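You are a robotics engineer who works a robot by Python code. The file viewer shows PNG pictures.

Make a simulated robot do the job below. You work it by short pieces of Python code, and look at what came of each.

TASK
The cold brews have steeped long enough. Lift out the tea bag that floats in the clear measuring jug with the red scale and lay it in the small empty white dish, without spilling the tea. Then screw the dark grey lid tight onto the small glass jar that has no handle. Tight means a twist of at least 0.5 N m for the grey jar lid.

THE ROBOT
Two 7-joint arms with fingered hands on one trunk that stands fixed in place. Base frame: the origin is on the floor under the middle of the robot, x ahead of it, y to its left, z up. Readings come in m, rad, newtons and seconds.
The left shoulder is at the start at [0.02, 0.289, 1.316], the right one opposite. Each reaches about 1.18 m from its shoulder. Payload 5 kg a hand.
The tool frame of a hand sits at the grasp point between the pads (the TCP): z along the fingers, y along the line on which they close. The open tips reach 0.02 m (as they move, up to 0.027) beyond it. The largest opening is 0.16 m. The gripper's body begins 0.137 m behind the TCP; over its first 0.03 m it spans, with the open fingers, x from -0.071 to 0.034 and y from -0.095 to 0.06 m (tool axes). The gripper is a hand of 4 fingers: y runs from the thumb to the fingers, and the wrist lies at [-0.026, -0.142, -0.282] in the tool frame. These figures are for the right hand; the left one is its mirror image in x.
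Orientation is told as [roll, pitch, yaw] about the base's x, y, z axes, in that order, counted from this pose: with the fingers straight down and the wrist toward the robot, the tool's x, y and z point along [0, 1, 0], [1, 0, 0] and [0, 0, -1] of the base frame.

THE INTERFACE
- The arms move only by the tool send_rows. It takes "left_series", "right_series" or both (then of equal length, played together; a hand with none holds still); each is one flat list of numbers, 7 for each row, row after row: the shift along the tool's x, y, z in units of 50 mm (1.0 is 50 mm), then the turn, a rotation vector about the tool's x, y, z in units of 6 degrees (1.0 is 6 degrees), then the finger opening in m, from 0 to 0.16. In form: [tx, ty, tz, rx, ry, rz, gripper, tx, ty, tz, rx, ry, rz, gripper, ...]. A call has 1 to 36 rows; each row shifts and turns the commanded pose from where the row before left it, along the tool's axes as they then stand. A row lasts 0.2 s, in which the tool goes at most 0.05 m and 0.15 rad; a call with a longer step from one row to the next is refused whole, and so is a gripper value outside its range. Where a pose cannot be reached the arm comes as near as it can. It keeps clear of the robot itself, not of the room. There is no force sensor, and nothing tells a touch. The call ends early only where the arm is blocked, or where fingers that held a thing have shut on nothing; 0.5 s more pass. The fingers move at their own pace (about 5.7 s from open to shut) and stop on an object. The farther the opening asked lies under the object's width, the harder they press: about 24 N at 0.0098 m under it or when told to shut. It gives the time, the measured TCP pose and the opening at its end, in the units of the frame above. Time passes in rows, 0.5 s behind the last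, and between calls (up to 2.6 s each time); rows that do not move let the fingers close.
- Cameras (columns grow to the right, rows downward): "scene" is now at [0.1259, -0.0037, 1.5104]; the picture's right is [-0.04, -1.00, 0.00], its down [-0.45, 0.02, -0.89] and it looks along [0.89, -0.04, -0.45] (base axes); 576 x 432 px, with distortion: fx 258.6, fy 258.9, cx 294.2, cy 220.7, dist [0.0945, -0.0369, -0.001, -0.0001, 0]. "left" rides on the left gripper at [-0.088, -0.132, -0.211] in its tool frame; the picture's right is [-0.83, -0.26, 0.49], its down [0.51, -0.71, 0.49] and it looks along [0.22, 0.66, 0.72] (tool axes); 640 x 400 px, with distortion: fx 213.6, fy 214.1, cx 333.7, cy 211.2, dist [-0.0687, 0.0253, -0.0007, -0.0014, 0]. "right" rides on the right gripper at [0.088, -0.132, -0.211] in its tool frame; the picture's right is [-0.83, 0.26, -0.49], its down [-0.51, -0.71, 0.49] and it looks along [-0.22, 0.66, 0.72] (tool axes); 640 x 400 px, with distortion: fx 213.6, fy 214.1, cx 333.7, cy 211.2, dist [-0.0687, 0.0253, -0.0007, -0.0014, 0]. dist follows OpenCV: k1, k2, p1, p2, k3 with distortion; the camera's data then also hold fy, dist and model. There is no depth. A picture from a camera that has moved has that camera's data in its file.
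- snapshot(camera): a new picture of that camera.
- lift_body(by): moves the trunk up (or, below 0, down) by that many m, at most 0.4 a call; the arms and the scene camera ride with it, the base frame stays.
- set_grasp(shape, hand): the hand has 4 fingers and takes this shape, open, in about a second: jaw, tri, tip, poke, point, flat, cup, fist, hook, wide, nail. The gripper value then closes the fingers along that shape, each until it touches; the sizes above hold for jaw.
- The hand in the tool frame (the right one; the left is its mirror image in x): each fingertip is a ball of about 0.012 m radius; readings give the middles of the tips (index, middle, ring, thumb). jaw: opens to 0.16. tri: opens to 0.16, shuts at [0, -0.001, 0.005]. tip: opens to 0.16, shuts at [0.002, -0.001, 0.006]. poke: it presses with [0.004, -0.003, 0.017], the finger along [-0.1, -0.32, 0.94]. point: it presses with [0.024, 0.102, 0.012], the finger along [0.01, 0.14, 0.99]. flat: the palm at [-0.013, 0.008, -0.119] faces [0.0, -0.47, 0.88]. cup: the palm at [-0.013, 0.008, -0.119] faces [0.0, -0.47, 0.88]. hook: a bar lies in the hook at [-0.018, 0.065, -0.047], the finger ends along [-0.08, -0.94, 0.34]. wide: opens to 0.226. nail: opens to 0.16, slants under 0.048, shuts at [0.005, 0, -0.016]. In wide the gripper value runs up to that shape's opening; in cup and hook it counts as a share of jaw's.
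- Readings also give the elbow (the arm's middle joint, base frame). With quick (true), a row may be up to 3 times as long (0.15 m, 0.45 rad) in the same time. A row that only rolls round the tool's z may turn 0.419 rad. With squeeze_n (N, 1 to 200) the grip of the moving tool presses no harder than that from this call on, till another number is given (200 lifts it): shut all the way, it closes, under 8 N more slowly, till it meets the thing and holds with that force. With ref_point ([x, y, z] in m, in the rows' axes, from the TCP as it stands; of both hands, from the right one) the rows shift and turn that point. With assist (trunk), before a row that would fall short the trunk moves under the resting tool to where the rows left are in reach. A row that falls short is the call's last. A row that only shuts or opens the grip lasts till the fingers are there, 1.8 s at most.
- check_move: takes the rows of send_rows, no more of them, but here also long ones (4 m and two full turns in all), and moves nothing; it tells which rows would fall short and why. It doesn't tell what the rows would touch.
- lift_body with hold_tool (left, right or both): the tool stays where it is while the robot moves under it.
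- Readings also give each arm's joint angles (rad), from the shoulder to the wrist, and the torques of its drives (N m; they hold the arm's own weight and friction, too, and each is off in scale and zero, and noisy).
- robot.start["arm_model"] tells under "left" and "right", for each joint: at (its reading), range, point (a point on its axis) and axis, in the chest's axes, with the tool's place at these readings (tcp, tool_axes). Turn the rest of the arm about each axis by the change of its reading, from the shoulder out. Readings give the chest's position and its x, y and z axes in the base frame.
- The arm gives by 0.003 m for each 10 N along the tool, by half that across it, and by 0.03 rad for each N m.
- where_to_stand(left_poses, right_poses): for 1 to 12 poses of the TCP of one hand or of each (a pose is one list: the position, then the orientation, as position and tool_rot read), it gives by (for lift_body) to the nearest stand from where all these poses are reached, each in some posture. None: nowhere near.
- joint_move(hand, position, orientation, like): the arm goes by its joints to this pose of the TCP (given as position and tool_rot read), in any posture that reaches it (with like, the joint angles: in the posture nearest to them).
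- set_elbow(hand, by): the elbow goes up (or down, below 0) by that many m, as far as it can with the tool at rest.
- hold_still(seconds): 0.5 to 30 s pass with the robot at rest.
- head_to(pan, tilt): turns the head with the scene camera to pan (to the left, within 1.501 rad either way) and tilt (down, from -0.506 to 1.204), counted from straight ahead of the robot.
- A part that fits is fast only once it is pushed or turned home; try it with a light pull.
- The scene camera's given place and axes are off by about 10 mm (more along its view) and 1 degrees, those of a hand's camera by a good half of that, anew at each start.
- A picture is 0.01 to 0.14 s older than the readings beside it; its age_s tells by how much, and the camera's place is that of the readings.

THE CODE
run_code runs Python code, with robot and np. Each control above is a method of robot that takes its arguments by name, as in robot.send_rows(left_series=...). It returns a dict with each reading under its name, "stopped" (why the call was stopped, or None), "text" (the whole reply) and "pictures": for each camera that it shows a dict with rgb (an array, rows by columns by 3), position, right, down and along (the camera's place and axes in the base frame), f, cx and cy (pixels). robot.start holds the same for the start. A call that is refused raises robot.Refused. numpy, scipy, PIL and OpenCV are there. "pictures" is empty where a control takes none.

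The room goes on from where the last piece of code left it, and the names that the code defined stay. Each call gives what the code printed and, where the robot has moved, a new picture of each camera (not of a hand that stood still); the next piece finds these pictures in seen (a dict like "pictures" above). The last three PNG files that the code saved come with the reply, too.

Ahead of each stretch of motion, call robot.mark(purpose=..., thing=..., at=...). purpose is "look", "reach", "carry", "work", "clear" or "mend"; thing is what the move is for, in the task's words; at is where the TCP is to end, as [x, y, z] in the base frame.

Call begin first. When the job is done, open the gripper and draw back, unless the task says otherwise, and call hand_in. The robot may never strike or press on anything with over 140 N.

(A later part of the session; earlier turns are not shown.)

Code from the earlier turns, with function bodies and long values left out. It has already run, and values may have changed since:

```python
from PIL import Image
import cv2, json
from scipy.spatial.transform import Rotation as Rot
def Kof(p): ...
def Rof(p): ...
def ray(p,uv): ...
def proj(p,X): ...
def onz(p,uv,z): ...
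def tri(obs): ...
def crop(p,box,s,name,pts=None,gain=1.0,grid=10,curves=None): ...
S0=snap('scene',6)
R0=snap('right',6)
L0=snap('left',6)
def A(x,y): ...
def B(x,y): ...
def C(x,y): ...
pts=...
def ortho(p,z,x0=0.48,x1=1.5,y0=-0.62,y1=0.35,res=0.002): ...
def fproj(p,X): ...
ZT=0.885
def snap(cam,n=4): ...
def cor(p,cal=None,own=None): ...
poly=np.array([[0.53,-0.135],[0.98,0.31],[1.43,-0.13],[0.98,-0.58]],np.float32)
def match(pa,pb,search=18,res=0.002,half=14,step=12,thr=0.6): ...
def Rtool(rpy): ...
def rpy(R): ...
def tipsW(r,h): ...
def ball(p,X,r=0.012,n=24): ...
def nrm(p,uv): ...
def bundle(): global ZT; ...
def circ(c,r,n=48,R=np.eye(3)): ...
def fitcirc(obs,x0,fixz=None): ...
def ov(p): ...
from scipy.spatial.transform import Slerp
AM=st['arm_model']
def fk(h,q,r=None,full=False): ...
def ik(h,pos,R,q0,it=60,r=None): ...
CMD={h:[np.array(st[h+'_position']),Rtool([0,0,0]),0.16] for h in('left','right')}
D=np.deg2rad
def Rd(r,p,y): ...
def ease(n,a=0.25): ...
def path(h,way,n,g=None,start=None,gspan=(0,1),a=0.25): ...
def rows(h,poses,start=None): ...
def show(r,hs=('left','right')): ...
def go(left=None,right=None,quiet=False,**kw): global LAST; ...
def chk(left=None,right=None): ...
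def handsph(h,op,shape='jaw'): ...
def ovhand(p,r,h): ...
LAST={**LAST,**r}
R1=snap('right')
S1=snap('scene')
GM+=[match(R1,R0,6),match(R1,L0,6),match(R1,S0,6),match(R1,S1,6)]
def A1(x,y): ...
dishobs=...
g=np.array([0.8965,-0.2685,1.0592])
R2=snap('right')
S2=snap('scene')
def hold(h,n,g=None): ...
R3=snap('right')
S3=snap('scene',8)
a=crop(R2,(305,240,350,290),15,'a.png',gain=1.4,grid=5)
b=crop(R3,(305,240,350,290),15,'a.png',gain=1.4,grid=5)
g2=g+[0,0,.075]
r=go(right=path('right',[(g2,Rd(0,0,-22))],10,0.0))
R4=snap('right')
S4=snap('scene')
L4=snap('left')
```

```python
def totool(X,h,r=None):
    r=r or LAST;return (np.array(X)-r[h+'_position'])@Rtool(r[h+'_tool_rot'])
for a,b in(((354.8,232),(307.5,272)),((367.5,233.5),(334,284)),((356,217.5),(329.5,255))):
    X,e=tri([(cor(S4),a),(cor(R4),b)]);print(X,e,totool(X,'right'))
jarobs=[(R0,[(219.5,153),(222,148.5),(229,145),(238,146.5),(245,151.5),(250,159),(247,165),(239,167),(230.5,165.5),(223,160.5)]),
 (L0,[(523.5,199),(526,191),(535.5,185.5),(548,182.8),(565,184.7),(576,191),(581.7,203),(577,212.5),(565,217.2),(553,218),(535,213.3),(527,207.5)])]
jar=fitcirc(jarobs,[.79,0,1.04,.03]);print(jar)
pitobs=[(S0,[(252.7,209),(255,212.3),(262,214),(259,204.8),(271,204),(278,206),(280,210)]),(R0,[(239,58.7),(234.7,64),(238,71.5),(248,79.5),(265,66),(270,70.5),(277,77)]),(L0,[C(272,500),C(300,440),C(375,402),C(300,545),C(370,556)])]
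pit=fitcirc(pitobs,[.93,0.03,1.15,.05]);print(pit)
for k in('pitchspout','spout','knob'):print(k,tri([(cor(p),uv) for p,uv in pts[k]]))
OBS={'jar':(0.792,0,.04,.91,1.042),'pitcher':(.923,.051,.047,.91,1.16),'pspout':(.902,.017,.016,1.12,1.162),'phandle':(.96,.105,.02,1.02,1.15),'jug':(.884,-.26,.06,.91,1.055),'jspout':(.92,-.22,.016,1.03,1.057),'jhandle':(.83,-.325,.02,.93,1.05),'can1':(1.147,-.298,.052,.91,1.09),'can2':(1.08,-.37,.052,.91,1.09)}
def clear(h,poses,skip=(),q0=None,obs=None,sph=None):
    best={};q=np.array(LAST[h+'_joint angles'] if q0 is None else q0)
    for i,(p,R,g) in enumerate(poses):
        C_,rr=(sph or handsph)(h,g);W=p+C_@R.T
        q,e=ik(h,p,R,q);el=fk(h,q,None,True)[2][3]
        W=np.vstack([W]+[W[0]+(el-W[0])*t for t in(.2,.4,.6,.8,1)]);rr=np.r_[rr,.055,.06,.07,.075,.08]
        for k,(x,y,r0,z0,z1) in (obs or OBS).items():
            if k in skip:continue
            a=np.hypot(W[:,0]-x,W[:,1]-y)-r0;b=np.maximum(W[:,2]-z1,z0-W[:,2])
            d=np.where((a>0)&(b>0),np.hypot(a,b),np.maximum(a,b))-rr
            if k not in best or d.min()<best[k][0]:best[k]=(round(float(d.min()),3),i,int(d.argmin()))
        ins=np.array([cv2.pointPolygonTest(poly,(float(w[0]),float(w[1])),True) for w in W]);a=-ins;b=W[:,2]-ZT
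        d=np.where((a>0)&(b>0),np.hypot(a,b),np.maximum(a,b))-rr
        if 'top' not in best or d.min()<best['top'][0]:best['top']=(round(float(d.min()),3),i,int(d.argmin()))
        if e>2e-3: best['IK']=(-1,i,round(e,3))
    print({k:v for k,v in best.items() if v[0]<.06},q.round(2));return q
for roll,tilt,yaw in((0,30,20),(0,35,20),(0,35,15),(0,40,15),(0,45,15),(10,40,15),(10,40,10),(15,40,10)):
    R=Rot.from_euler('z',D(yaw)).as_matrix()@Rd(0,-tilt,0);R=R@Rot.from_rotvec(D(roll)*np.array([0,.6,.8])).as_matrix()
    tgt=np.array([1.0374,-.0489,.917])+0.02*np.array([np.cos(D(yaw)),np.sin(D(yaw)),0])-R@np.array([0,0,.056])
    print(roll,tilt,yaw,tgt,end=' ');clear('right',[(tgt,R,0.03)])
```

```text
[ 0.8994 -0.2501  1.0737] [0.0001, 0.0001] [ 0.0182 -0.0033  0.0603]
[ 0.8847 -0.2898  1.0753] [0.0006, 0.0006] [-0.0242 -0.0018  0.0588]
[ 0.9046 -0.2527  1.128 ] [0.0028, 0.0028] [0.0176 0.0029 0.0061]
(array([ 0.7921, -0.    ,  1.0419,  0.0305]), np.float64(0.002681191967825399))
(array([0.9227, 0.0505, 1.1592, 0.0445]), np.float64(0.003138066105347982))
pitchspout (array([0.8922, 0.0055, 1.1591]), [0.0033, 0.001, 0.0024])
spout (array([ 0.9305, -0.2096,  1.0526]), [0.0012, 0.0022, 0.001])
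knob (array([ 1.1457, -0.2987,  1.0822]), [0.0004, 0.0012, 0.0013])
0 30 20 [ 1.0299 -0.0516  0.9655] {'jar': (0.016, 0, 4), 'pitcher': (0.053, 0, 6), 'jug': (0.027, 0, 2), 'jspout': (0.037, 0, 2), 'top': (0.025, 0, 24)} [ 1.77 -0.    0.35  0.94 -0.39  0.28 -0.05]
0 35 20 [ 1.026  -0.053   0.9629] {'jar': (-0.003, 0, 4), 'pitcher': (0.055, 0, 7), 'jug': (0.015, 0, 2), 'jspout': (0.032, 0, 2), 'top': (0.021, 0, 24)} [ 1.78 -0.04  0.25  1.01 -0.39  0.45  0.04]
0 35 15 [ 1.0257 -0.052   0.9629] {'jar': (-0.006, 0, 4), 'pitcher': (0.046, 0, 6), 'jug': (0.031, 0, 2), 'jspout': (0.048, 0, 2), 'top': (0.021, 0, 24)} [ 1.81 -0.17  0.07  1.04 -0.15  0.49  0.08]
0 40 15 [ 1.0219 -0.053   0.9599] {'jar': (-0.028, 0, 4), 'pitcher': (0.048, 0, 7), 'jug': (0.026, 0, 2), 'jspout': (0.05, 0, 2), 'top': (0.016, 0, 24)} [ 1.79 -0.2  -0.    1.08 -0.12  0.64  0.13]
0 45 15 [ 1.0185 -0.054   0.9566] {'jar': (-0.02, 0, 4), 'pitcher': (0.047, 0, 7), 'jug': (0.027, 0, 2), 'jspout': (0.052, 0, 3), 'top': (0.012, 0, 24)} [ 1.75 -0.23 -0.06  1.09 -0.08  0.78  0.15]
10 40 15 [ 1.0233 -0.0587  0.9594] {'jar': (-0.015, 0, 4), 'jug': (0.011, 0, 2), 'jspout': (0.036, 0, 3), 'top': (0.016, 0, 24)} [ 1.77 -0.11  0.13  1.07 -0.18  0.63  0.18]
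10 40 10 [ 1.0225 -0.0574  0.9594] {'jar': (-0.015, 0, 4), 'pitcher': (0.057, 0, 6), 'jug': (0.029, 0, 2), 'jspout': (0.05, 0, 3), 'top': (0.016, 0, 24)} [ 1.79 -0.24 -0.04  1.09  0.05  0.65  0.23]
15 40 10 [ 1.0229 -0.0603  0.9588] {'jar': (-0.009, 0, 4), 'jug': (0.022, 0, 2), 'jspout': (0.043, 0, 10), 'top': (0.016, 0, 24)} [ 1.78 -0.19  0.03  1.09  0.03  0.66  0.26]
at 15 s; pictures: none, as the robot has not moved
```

```python
Rdish=Rd(0,-29,19);u=np.array([np.cos(D(19)),np.sin(D(19)),0])
tgt=np.array([1.0374,-.0489,.922])+0.019*u-Rdish@np.array([-.003,-.0025,.0595])
print(tgt)
ps=path('right',[([.955,-.165,1.128],Rd(0,-12,-2)),([1.015,-.066,1.065],Rd(0,-25,16)),(tgt+[0,0,.018],Rdish)],22,0.0)
clear('right',ps)
bot=np.array([p+R@np.array([x,0,.06]) for p,R,_ in ps for x in(-.025,.02)])
print(min(max(np.hypot(*(b[:2]-[.884,-.26]))-.07,b[2]-1.055) for b in bot))
print(robot.check_move(right_series=rows('right',ps))['text'])
```

```text
[ 1.0292 -0.0486  0.9753]
{'jar': (0.048, 21, 4), 'pitcher': (0.048, 20, 6), 'pspout': (0.056, 19, 6), 'jug': (0.051, 21, 2), 'jspout': (0.058, 6, 24)} [ 1.82  0.    0.38  0.97 -0.23  0.23 -0.21]
0.017723231237953205
every row is in reach
right fingertips at the last pose, as now bent (base frame): [[1.04, -0.04, 0.994], [0.986, -0.078, 1.074], [0.989, -0.11, 1.082], [1.02, -0.051, 0.984]]
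at 16 s; pictures: scene
```

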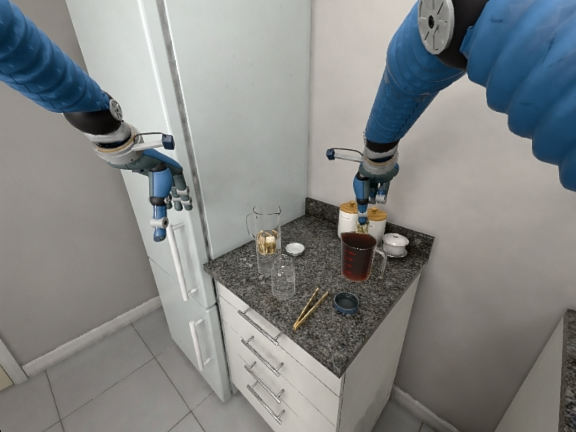

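```python
robot.mark(purpose='carry',thing='tea bag to the small white dish',at=list(tgt))
r=go(right=ps)
R5=snap('right');S5=snap('scene');L5=snap('left')
crop(R5,(270,210,380,320),9,'a.png',gain=1.0)
crop(S5,(240,180,360,280),9,'b.png',gain=1.2)
```

```text
t 21.1 stopped None chest [0.0133, 0.0023, 1.3152]
right [ 1.0283 -0.0491  0.9943] [  0.1 -28.9  18.8] open 0.0003 err mm [-0.9 -0.5  1. ] rot err [ 0.0001  0.0023 -0.0031]
  tips [[0.0035, 0.0117, 0.008], [-0.015, -0.0035, -0.0935], [-0.0462, -0.0066, -0.1039], [-0.0015, -0.0116, 0.0063]] 
  q [1.864, 0.002, 0.358, 1.037, -0.216, 0.271, -0.194] tau [66.85, 0.6, 8.77, -20.72, 0.03, 4.91, 0.34] elbow [0.4579, -0.2763, 1.4131]
at 22 s; pictures: scene, right, a.png, b.png
```

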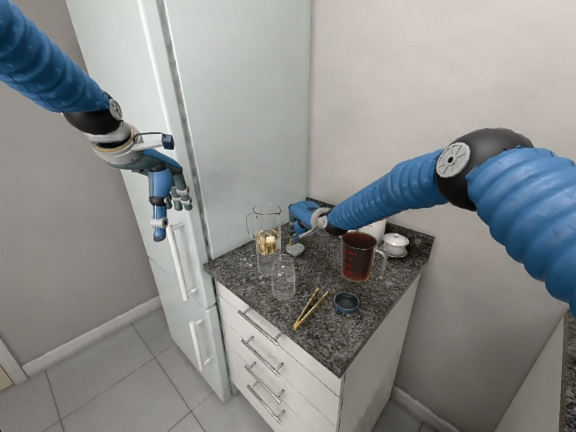

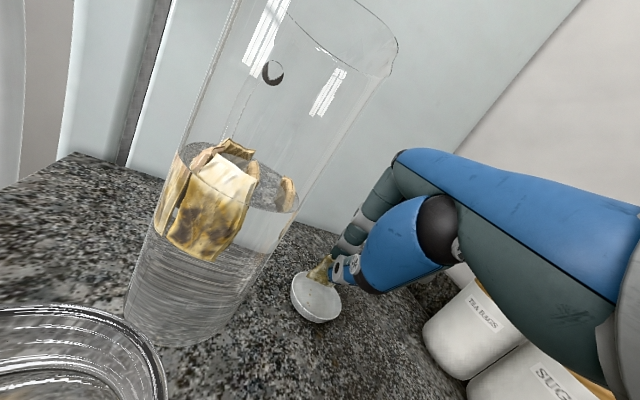

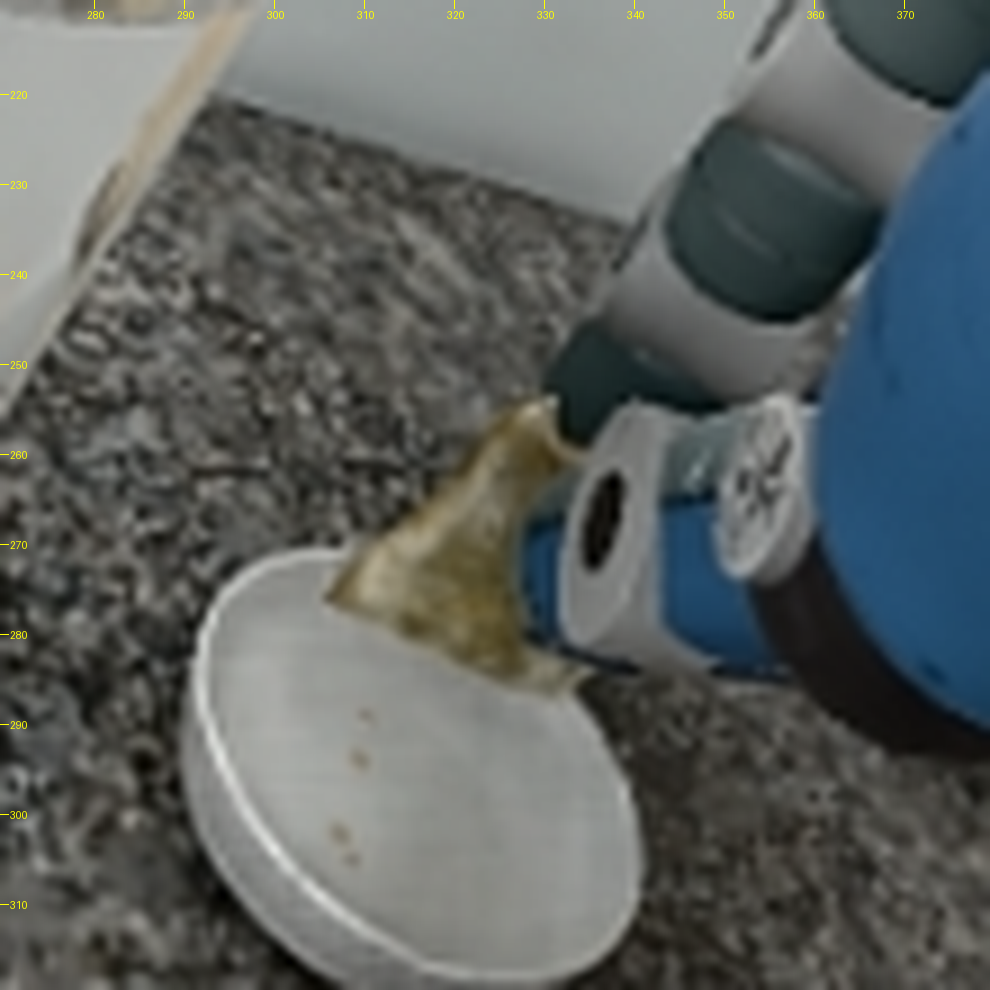

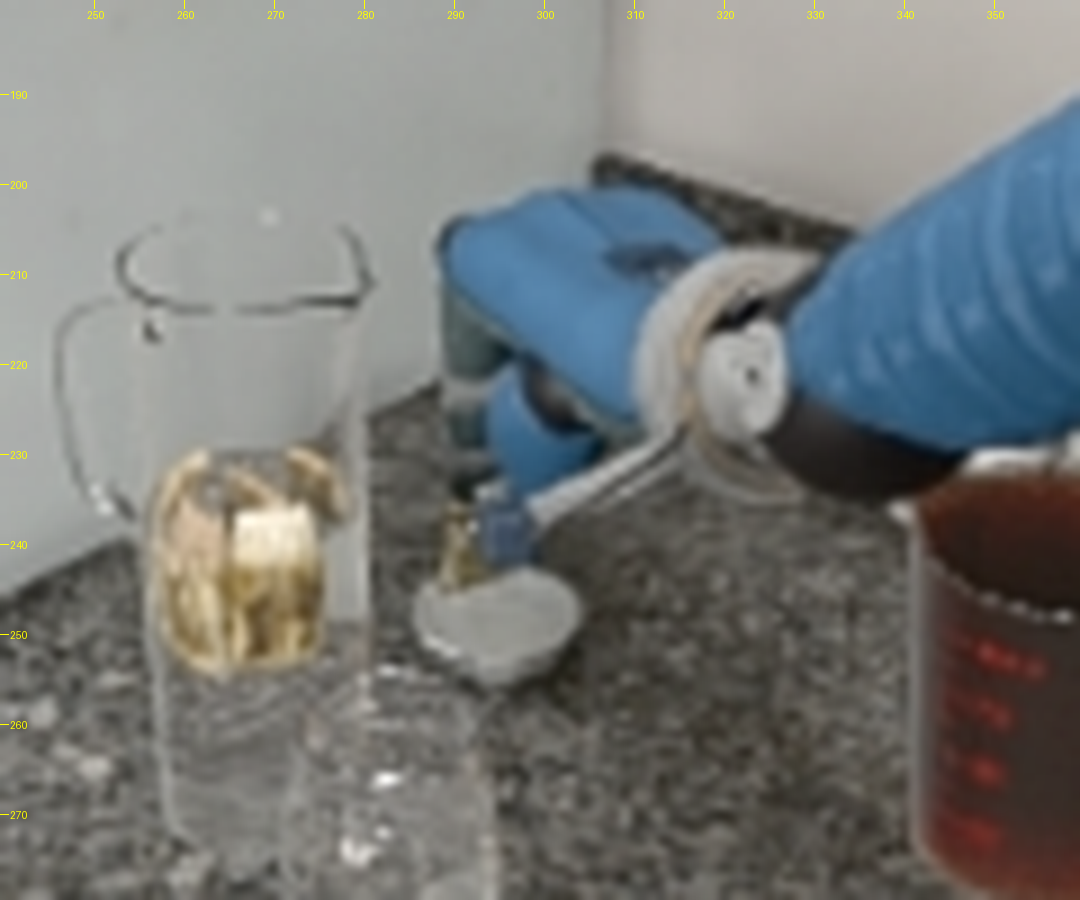

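```python
GM+=[match(R5,R1,5),match(R5,R0,5),match(R4,R0,5),match(R4,L0,5),match(R2,R0,5)]
bundle()
dishobs2=dishobs+[(R5,[(291.3,284),(293.5,275.5),(303,270.5),(295,297.5),(304,309.5),(316,317),(328,318.7),(337,314.5),(341,304),(338,293)])]
print(fitcirc(dishobs2,[1.04,-.05,.92,.04]))
o,d=ray(cor(R5),(305.5,276))
for t in np.arange(.29,.33,.01): X=o+d*t;print(X,totool(X,'right'))
o,d=ray(cor(R5),(333,287))
for t in np.arange(.30,.34,.01): X=o+d*t;print(X,totool(X,'right'))
```

```text
plane 271 [0.0003 0.0002]
plane 139 [0.0002 0.0002]
plane 146 [0.0004 0.0002]
plane 198 [0.0001 0.0001]
plane 130 [0.0002 0.0002]
plane 157 [0.0003 0.0002]
plane 156 [0.0003 0.0002]
plane 72 [0.0002 0.0005]
plane 77 [0.0003 0.0003]
plane 200 [0.0002 0.0001]
plane 136 [0.0002 0.0002]
plane 197 [0.0002 0.0001]
right [0.6 1. ]; right [0.6 0.1]; right [-0.3 -4.4]; left [-0.4  0.5]; left [0.4 0.2]; left [-0.6 -3.8]; scene [0.4 0.5]; scene [-0.   0.1]; scene [-0.1 -1. ]; scene [-0.9  0.5]; scene [-1.   0.4]; scene [0.1 0.6]; right [ 0.2 -0.3]; 
{'scene': array([ 0.0039, -0.0017, -0.0019, -0.001 ,  0.0022,  0.0063]), 'right': array([-0.0073, -0.0041, -0.0028,  0.0112,  0.0025, -0.001 ]), 'left': array([-0.0009,  0.001 , -0.0061,  0.0036,  0.0041, -0.0006])} 0.9113122761029724 [0.0012 0.0008 0.0011 0.0015 0.0019 0.0016 0.0006 0.0005 0.0009 0.0013
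 0.0014 0.0013 0.0009 0.0008 0.0011 0.0021 0.0023 0.0022 0.0009]
(array([ 1.0376, -0.0488,  0.9287,  0.0401]), np.float64(0.002844823066190494))
[ 1.0256 -0.0225  0.9467] [ 0.026  -0.0177  0.0446]
[ 1.0337 -0.0223  0.9409] [ 0.0236 -0.0137  0.0535]
[ 1.0418 -0.0221  0.935 ] [ 0.0211 -0.0098  0.0623]
[ 1.05   -0.0219  0.9292] [ 0.0187 -0.0058  0.0712]
[ 1.0581 -0.0217  0.9234] [ 0.0162 -0.0018  0.08  ]
[ 1.0387 -0.0603  0.9509] [-0.014  -0.0155  0.041 ]
[ 1.0469 -0.0613  0.9454] [-0.0176 -0.0116  0.0494]
[ 1.0552 -0.0624  0.9399] [-0.0213 -0.0077  0.0578]
[ 1.0635 -0.0635  0.9344] [-0.025  -0.0038  0.0663]
[ 1.0718 -0.0646  0.9289] [-0.0287  0.0001  0.0747]
at 22 s; pictures: none, as the robot has not moved
```

```python
dc=np.array([1.0376,-.0488,0]);v=np.array([-u[1],u[0],0])
w1=dc+u*0.000+v*.001+[0,0,.976];w2=dc-u*0.019+v*.001+[0,0,.957]
ps=path('right',[(w1,Rd(0,-27,19)),(w2,Rd(0,-25,19))],8,0.0)
clear('right',ps);clear('right',[(w2,Rd(0,-25,19),.03)])
print(robot.check_move(right_series=rows('right',ps))['text'])
```

```text
{'jar': (0.026, 7, 4), 'pitcher': (0.048, 0, 6), 'pspout': (0.058, 0, 6), 'jug': (0.034, 7, 2), 'jspout': (0.043, 7, 2), 'top': (0.025, 7, 24)} [ 1.79 -0.01  0.36  0.95 -0.23  0.18 -0.19]
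{'jar': (0.026, 0, 4), 'pitcher': (0.05, 0, 6), 'jug': (0.034, 0, 2), 'jspout': (0.043, 0, 2), 'top': (0.019, 0, 24)} [ 1.79 -0.01  0.36  0.95 -0.23  0.18 -0.19]
every row is in reach
right fingertips at the last pose, as now bent (base frame): [[1.03, -0.045, 0.956], [0.982, -0.082, 1.041], [0.985, -0.113, 1.05], [1.01, -0.057, 0.948]]
at 22 s; pictures: scene
```

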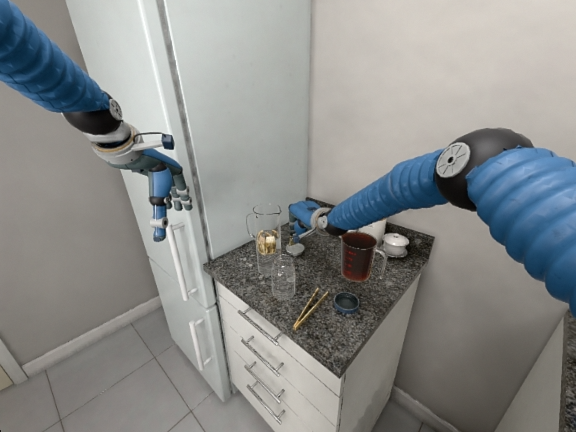

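```python
w2=dc-u*0.016+v*.001+[0,0,.962]
ps=path('right',[(w1-u*.002,Rd(0,-27,19)),(w2,Rd(0,-25,19))],7,0.0)
robot.mark(purpose='carry',thing='tea bag into the small white dish',at=list(w2))
r=go(right=ps)
R6=snap('right')
crop(R6,(280,220,380,320),10,'a.png',gain=1.2)
```

```text
t 23.5 stopped None chest [0.0132, 0.0024, 1.3152]
right [ 1.0201 -0.0532  0.9637] [  0.  -25.2  19.1] open 0.0003 err mm [-2.  -0.1  1.7] rot err [ 0.0009 -0.0025  0.0014]
  tips [[0.0035, 0.0117, 0.008], [-0.015, -0.0035, -0.0935], [-0.0462, -0.0066, -0.1039], [-0.0015, -0.0116, 0.0063]] 
  q [1.834, -0.014, 0.339, 1.002, -0.211, 0.208, -0.187] tau [66.36, 0.78, 7.58, -20.43, 0.07, 4.76, 0.27] elbow [0.4595, -0.2678, 1.4006]
at 24 s; pictures: scene, right, a.png
```

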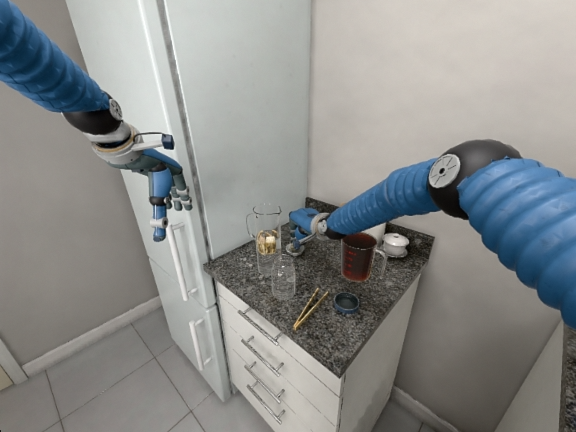

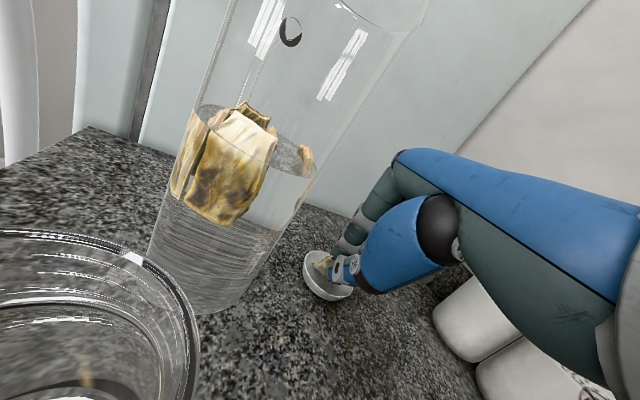

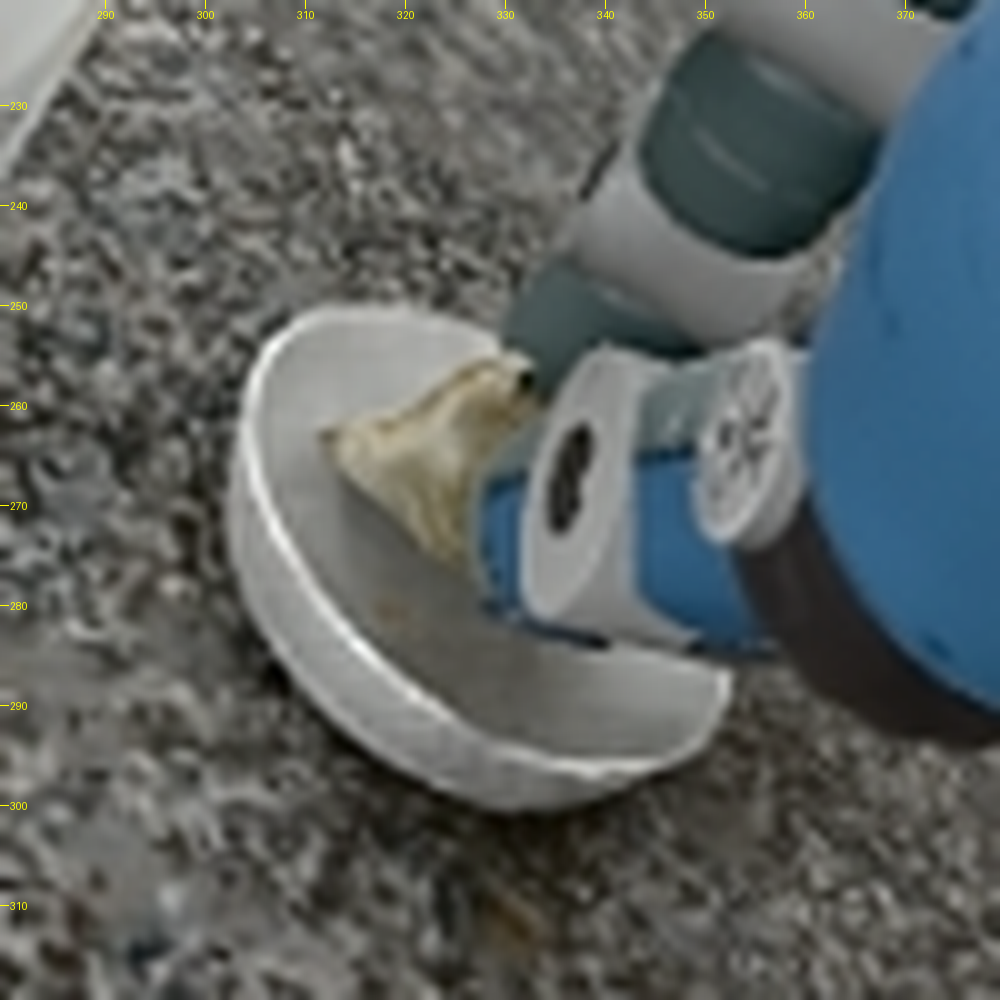

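```python
w3=w2-u*0.05+[0,0,.065]
robot.mark(purpose='clear',thing='tea bag in the small white dish',at=list(w3))
ps=hold('right',2,0.024)
ps+=path('right',[(w3,Rd(0,-25,19))],7,0.03,start=ps[-1])
clear('right',ps)
r=go(right=ps)
R7=snap('right');S7=snap('scene')
crop(R7,(270,230,360,320),11,'a.png',gain=1.2)
```

```text
{'jar': (0.031, 0, 4), 'pitcher': (0.05, 0, 6), 'pspout': (0.056, 5, 6), 'jug': (0.037, 0, 2), 'jspout': (0.045, 0, 2), 'top': (0.025, 1, 24)} [ 2.01  0.03  0.31  1.25 -0.18  0.26 -0.18]
t 26.6 stopped None chest [0.013, 0.0021, 1.3152]
right [ 0.9727 -0.0692  1.0274] [ -0.1 -25.   19.1] open 0.0279 err mm [-2.2  0.1  0.4] rot err [-0.0015 -0.0012  0.0005]
  tips [[0.0025, 0.0269, 0.0073], [-0.0158, -0.0061, -0.0744], [-0.0446, -0.0115, -0.0872], [-0.0006, -0.0294, 0.0057]] 
  q [2.046, 0.021, 0.302, 1.293, -0.169, 0.286, -0.182] tau [62.84, 2.44, 7.79, -20.37, -0.1, 5.0, 0.22] elbow [0.4342, -0.2883, 1.4914]
at 27 s; pictures: scene, right, a.png
```

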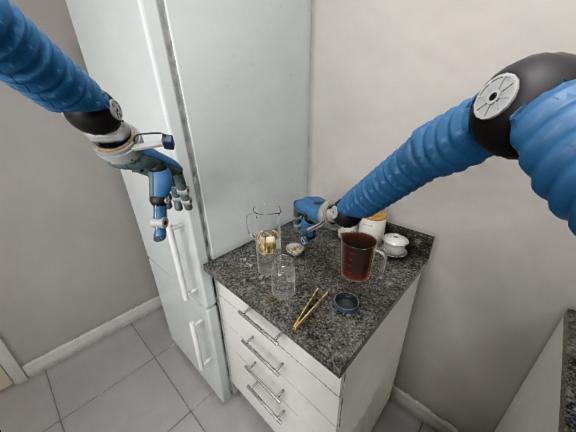

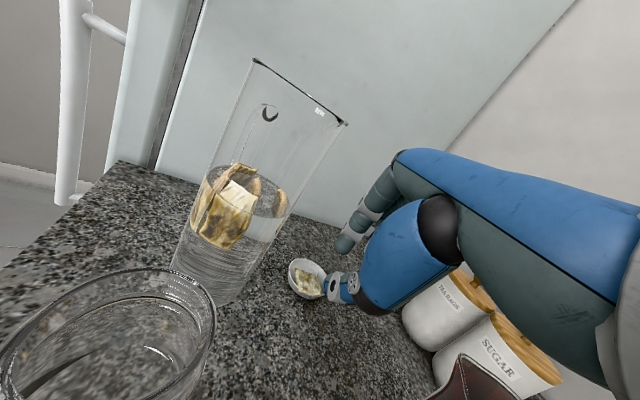

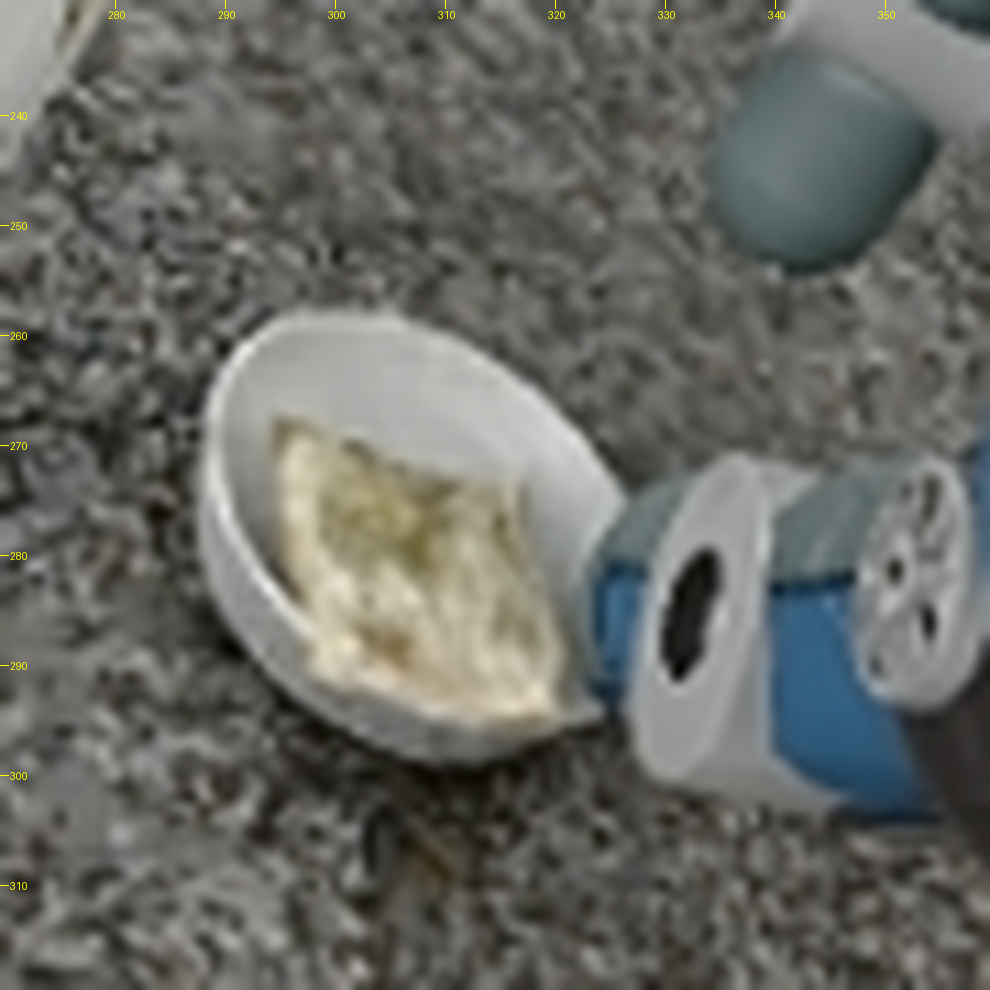

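```python
GM+=[match(R7,R1,5),match(R7,R0,5),match(R6,R1,5),match(R6,R7,5)]
bundle()
jar=fitcirc(jarobs,[.79,0,1.04,.03]);print(jar)
crop(R7,(0,250,240,400),6,'a.png',gain=1.2,pts=fproj(cor(R7),circ(jar[0][:3],jar[0][3],90)))
crop(R6,(0,215,240,400),6,'b.png',gain=1.2,pts=fproj(cor(R6),circ(jar[0][:3],jar[0][3],90)))
crop(S7,(275,232,315,265),22,'c.png',grid=5)
for uv,z in(((294.5,268),.92),((317,273.5),.92),((298,291),.931),((320,294.5),.931)):X=onz(cor(R7),uv,z);print(X,np.hypot(*(X-dc)[:2]))
```

```text
plane 271 [0.0003 0.0002]
plane 139 [0.0002 0.0002]
plane 146 [0.0004 0.0002]
plane 198 [0.0002 0.0001]
plane 130 [0.0002 0.0002]
plane 157 [0.0003 0.0002]
plane 156 [0.0003 0.0002]
plane 72 [0.0002 0.0005]
plane 77 [0.0003 0.0003]
plane 200 [0.0002 0.0001]
plane 136 [0.0002 0.0002]
plane 197 [0.0002 0.0001]
plane 94 [0.0002 0.0002]
plane 92 [0.0002 0.0002]
plane 73 [0.0005 0.0005]
plane 83 [0.0002 0.0003]
right [0.5 0.9]; right [ 0.6 -0.1]; right [-0.6 -4.1]; left [-0.6  0.5]; left [0.2 0.3]; left [-0.8 -3.5]; scene [0.3 0.4]; scene [-0.   0.1]; scene [-0.2 -1. ]; scene [-1.1  0.4]; scene [-1.1  0.3]; scene [-0.1  0.5]; right [ 0.3 -0.4]; 
{'scene': array([ 0.0046, -0.0015, -0.0013, -0.0011,  0.0016,  0.0063]), 'right': array([-0.007 , -0.004 , -0.0018,  0.0123,  0.0018, -0.0005]), 'left': array([-0.0006,  0.0007, -0.0059,  0.0031,  0.0039, -0.0004])} 0.9110067128471333 [0.0011 0.0008 0.0011 0.0015 0.0019 0.0016 0.0005 0.0005 0.0008 0.0012
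 0.0013 0.0011 0.0009 0.0008 0.001  0.0021 0.0023 0.0022 0.0008]
(array([ 0.792 , -0.0003,  1.0419,  0.0305]), np.float64(0.0027338006209147343))
[ 1.0383 -0.0208  0.92  ] 0.02797785478081038
[ 1.0666 -0.0574  0.92  ] 0.030282542398827723
[ 0.9904 -0.0497  0.931 ] 0.047201202017589795
[ 1.0155 -0.0804  0.931 ] 0.03854236421970431
at 27 s; pictures: a.png, b.png, c.png
```

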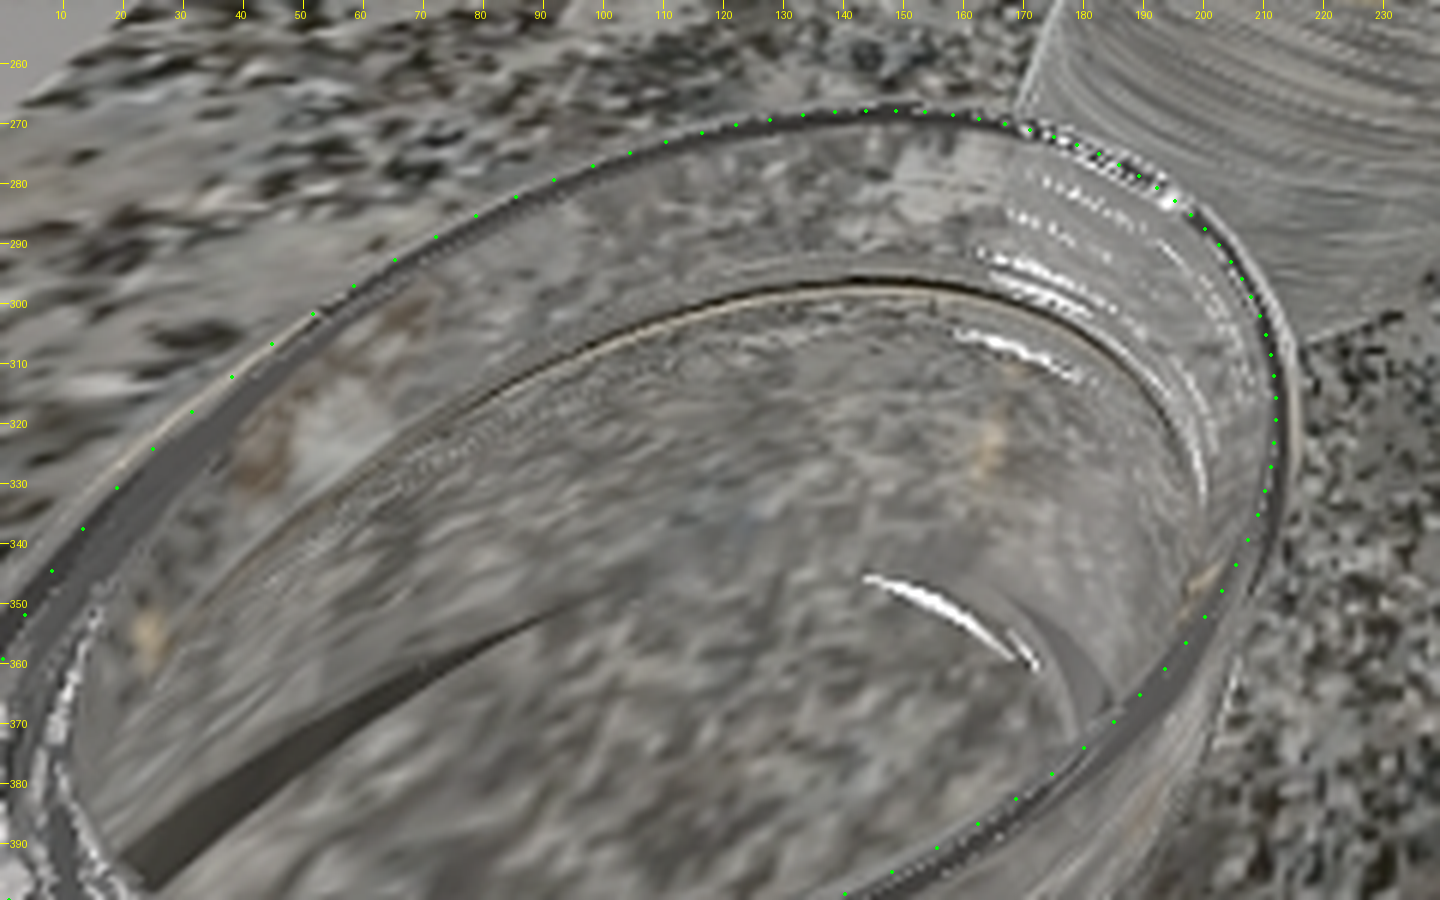

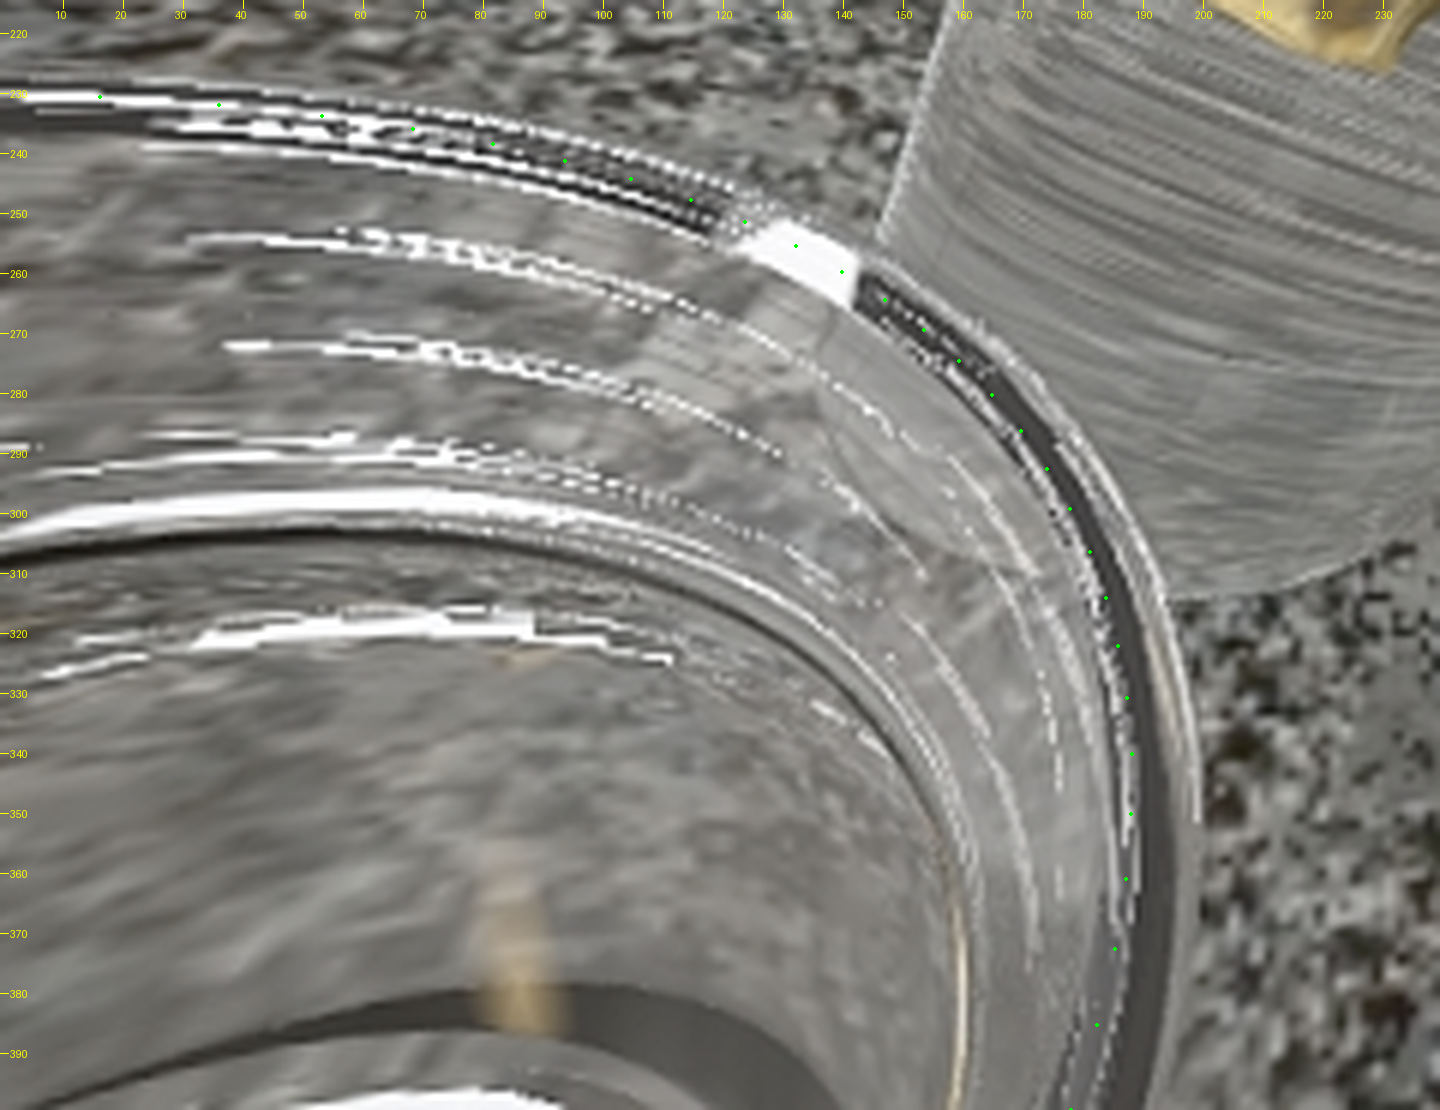

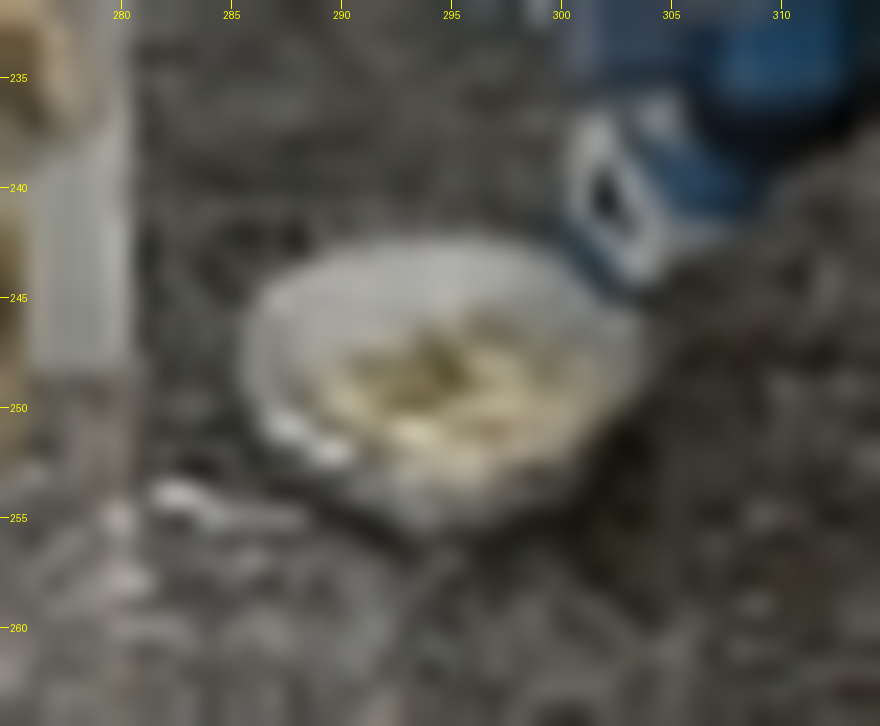

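```python
lidobs=[(S0,[(333.7,299),(336,294.3),(344,292),(353,294.5),(357.8,302),(355.5,307),(347,309.3),(338,306.5)]),(R0,[(271.5,243),(274.5,234),(284,229.7),(294,233.5),(299,244),(296,252.5),(286,257.3),(276,253)])]
lid=fitcirc(lidobs,[.73,-.19,.92,.035]);print(lid)
ovl=lambda p:fproj(cor(p),np.vstack([circ(lid[0][:3],lid[0][3]),circ([*lid[0][:2],ZT],lid[0][3])]))
crop(R4,(195,368,275,400),16,'a.png',gain=1.4,pts=ovl(R4),grid=5)
crop(R0,(262,223,306,266),22,'b.png',gain=1.4,pts=ovl(R0),grid=5)
crop(S0,(328,286,364,318),26,'c.png',gain=1.4,pts=ovl(S0),grid=5)
import time
def Ryz(y,z):
    z=np.array(z,float);z/=np.linalg.norm(z);y=np.array(y,float);y-=z*(y@z);y/=np.linalg.norm(y);return np.array([np.cross(y,z),y,z]).T
def ang(A,B): return np.rad2deg(Rot.from_matrix(A.T@B).magnitude())
def follow(h,q,a,b,n=6):
    sl=Slerp([0,1],Rot.from_matrix([a[1],b[1]]));tr=0;mm=9;lo,hi=np.array(AM[h]['range']).T
    for t in np.linspace(0,1,n+1)[1:]:
        q2,e=ik(h,a[0]+(b[0]-a[0])*t,sl(t).as_matrix(),q,it=15)
        if e>3e-3:return None,99,0
        tr+=np.linalg.norm(q2-q);q=q2;mm=min(mm,(q-lo)[3:].min(),(hi-q)[3:].min())
    return q,tr,mm
pickL=(np.array([.734,-.1945,1.0]),Rd(0,0,-65));holdL=(np.array([.72,.06,.98]),Ryz([.64,.77,0],[.77,-.64,0]))
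startR=(np.array([.75,-.2,1.18]),Rd(0,-25,19));jarR=(np.array([.792,0,1.08]),Rd(0,0,80))
qL,_,_=follow('left',np.array(LAST['left_joint angles']),CMD['left'],pickL);qR,_,_=follow('right',np.array(LAST['right_joint angles']),CMD['right'],startR)
print(qL,qR)
cands=[]
for az in(-120,-105,-90,-75,-60):
  for el in(-30,-15,0,15,30,45,60):
    z=np.array([np.cos(D(az))*np.cos(D(el)),np.sin(D(az))*np.cos(D(el)),np.sin(D(el))])
    for ro in range(-90,121,30):
      RL=Ryz([-np.sin(D(az)),np.cos(D(az)),0],z)@Rot.from_euler('z',D(ro)).as_matrix()
      for sg in(1,-1):
        RR=Ryz(sg*RL[:,0],-z)
        cands.append((ang(pickL[1],RL)+ang(RL,holdL[1])+ang(startR[1],RR)+ang(RR,jarR[1]),az,el,ro,sg,RL,RR))
cands.sort(key=lambda c:c[0]);t0=time.time();out=[]
H=np.array([.60,-.03,1.25])
for c in cands[:200]:
    if time.time()-t0>40:break
    a,t1,m1=follow('left',qL,pickL,(H,c[5]));
    if a is None:continue
    b,t2,m2=follow('right',qR,startR,(H,c[6]))
    if b is None:continue
    _,t3,_=follow('left',a,(H,c[5]),holdL);_,t4,_=follow('right',b,(H,c[6]),jarR)
    out.append((round(t1+t2+t3+t4,2),round(c[0]),c[1:5],round(m1,2),round(m2,2),a.round(2),b.round(2)))
for o in sorted(out,key=lambda o:o[0])[:15]:print(*o)
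```

```text
(array([ 0.7335, -0.194 ,  0.9256,  0.0368]), np.float64(0.001256572449190703))
[ 1.9963 -0.1456  0.6899  1.1592 -0.2452 -0.4393 -0.6336] [ 2.6393  0.3156  0.1785  2.0577 -0.2508  0.4015 -0.239 ]
7.64 375 (-60, 0, 60, 1) 0.32 0.54 [ 0.88  0.79  1.82  2.2  -1.29  0.78 -0.4 ] [ 2.08  0.78  0.81  1.76  0.32 -0.7   0.13]
7.78 390 (-60, 0, 30, 1) 0.17 0.56 [ 1.08  0.76  1.63  2.35 -0.77  1.11 -0.33] [ 2.34  0.45  0.42  1.64  0.49 -1.01  0.52]
7.91 390 (-60, -15, 60, 1) 0.19 0.56 [ 1.42  0.88  1.38  2.32 -0.83  0.86 -0.55] [ 1.85  0.83  0.98  1.73  0.45 -0.77  0.06]
7.92 383 (-60, 15, 30, 1) 0.32 0.53 [ 0.4   0.49  2.24  2.2  -1.24  0.67 -0.28] [ 2.51  0.3   0.31  1.68  0.45 -0.94  0.54]
8.25 404 (-60, -15, 30, 1) 0.07 0.59 [ 1.66  0.75  1.22  2.44 -0.36  1.23 -0.29] [ 2.16  0.56  0.54  1.61  0.55 -1.08  0.49]
8.41 358 (-75, 60, -60, -1) 0.47 0.46 [ 0.86  0.72  1.78  2.04  1.52 -0.55 -0.89] [ 2.4   0.73  0.81  1.94 -0.36 -0.35 -0.27]
8.49 337 (-105, 60, -30, -1) 0.68 0.38 [ 1.06  0.68  1.56  1.83  1.14 -0.79 -0.6 ] [ 2.54  0.71  0.66  2.14 -0.52  0.   -0.24]
8.57 333 (-90, 60, -30, -1) 0.57 0.45 [ 0.73  0.63  1.89  1.95  1.32 -0.61 -1.07] [ 2.17  0.86  1.07  1.96 -0.55 -0.38 -0.48]
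8.62 326 (-120, 60, 0, -1) 0.82 0.38 [ 0.93  0.56  1.67  1.69  1.04 -0.94 -0.81] [ 2.42  0.8   0.8   2.13 -0.77 -0.06 -0.37]
8.63 355 (-60, 60, -60, -1) 0.4 0.48 [ 0.41  0.49  2.21  2.12  1.87 -0.39 -1.65] [ 2.17  0.74  1.04  1.75 -0.34 -0.67 -0.5 ]
8.7 376 (-60, 30, -60, -1) 0.12 0.49 [0.49 0.55 2.4  2.4  0.22 0.82 0.12] [ 1.64  0.87  1.46  1.67 -0.1  -0.74 -0.65]
8.73 365 (-60, 15, 60, 1) 0.48 0.52 [ 0.43  0.51  2.25  2.02 -1.95  0.63  0.02] [ 2.31  0.68  0.65  1.79  0.24 -0.63  0.19]
8.76 363 (-60, 45, -60, -1) 0.23 0.49 [ 0.23  0.34  2.54  2.28  0.18  0.47 -0.1 ] [ 1.91  0.83  1.26  1.71 -0.24 -0.71 -0.56]
8.76 399 (-75, -15, 60, 1) 0.36 0.52 [ 0.75  0.81  2.23  2.16 -0.67  0.1  -0.85] [ 1.68  1.01  1.22  1.99  0.45 -0.36  0.02]
8.79 366 (-90, 60, -60, -1) 0.6 0.4 [ 1.23  0.74  1.39  1.92  1.21 -0.74 -0.31] [ 2.64  0.58  0.55  2.11 -0.25 -0.04 -0.1 ]
at 27 s; pictures: a.png, b.png, c.png
```

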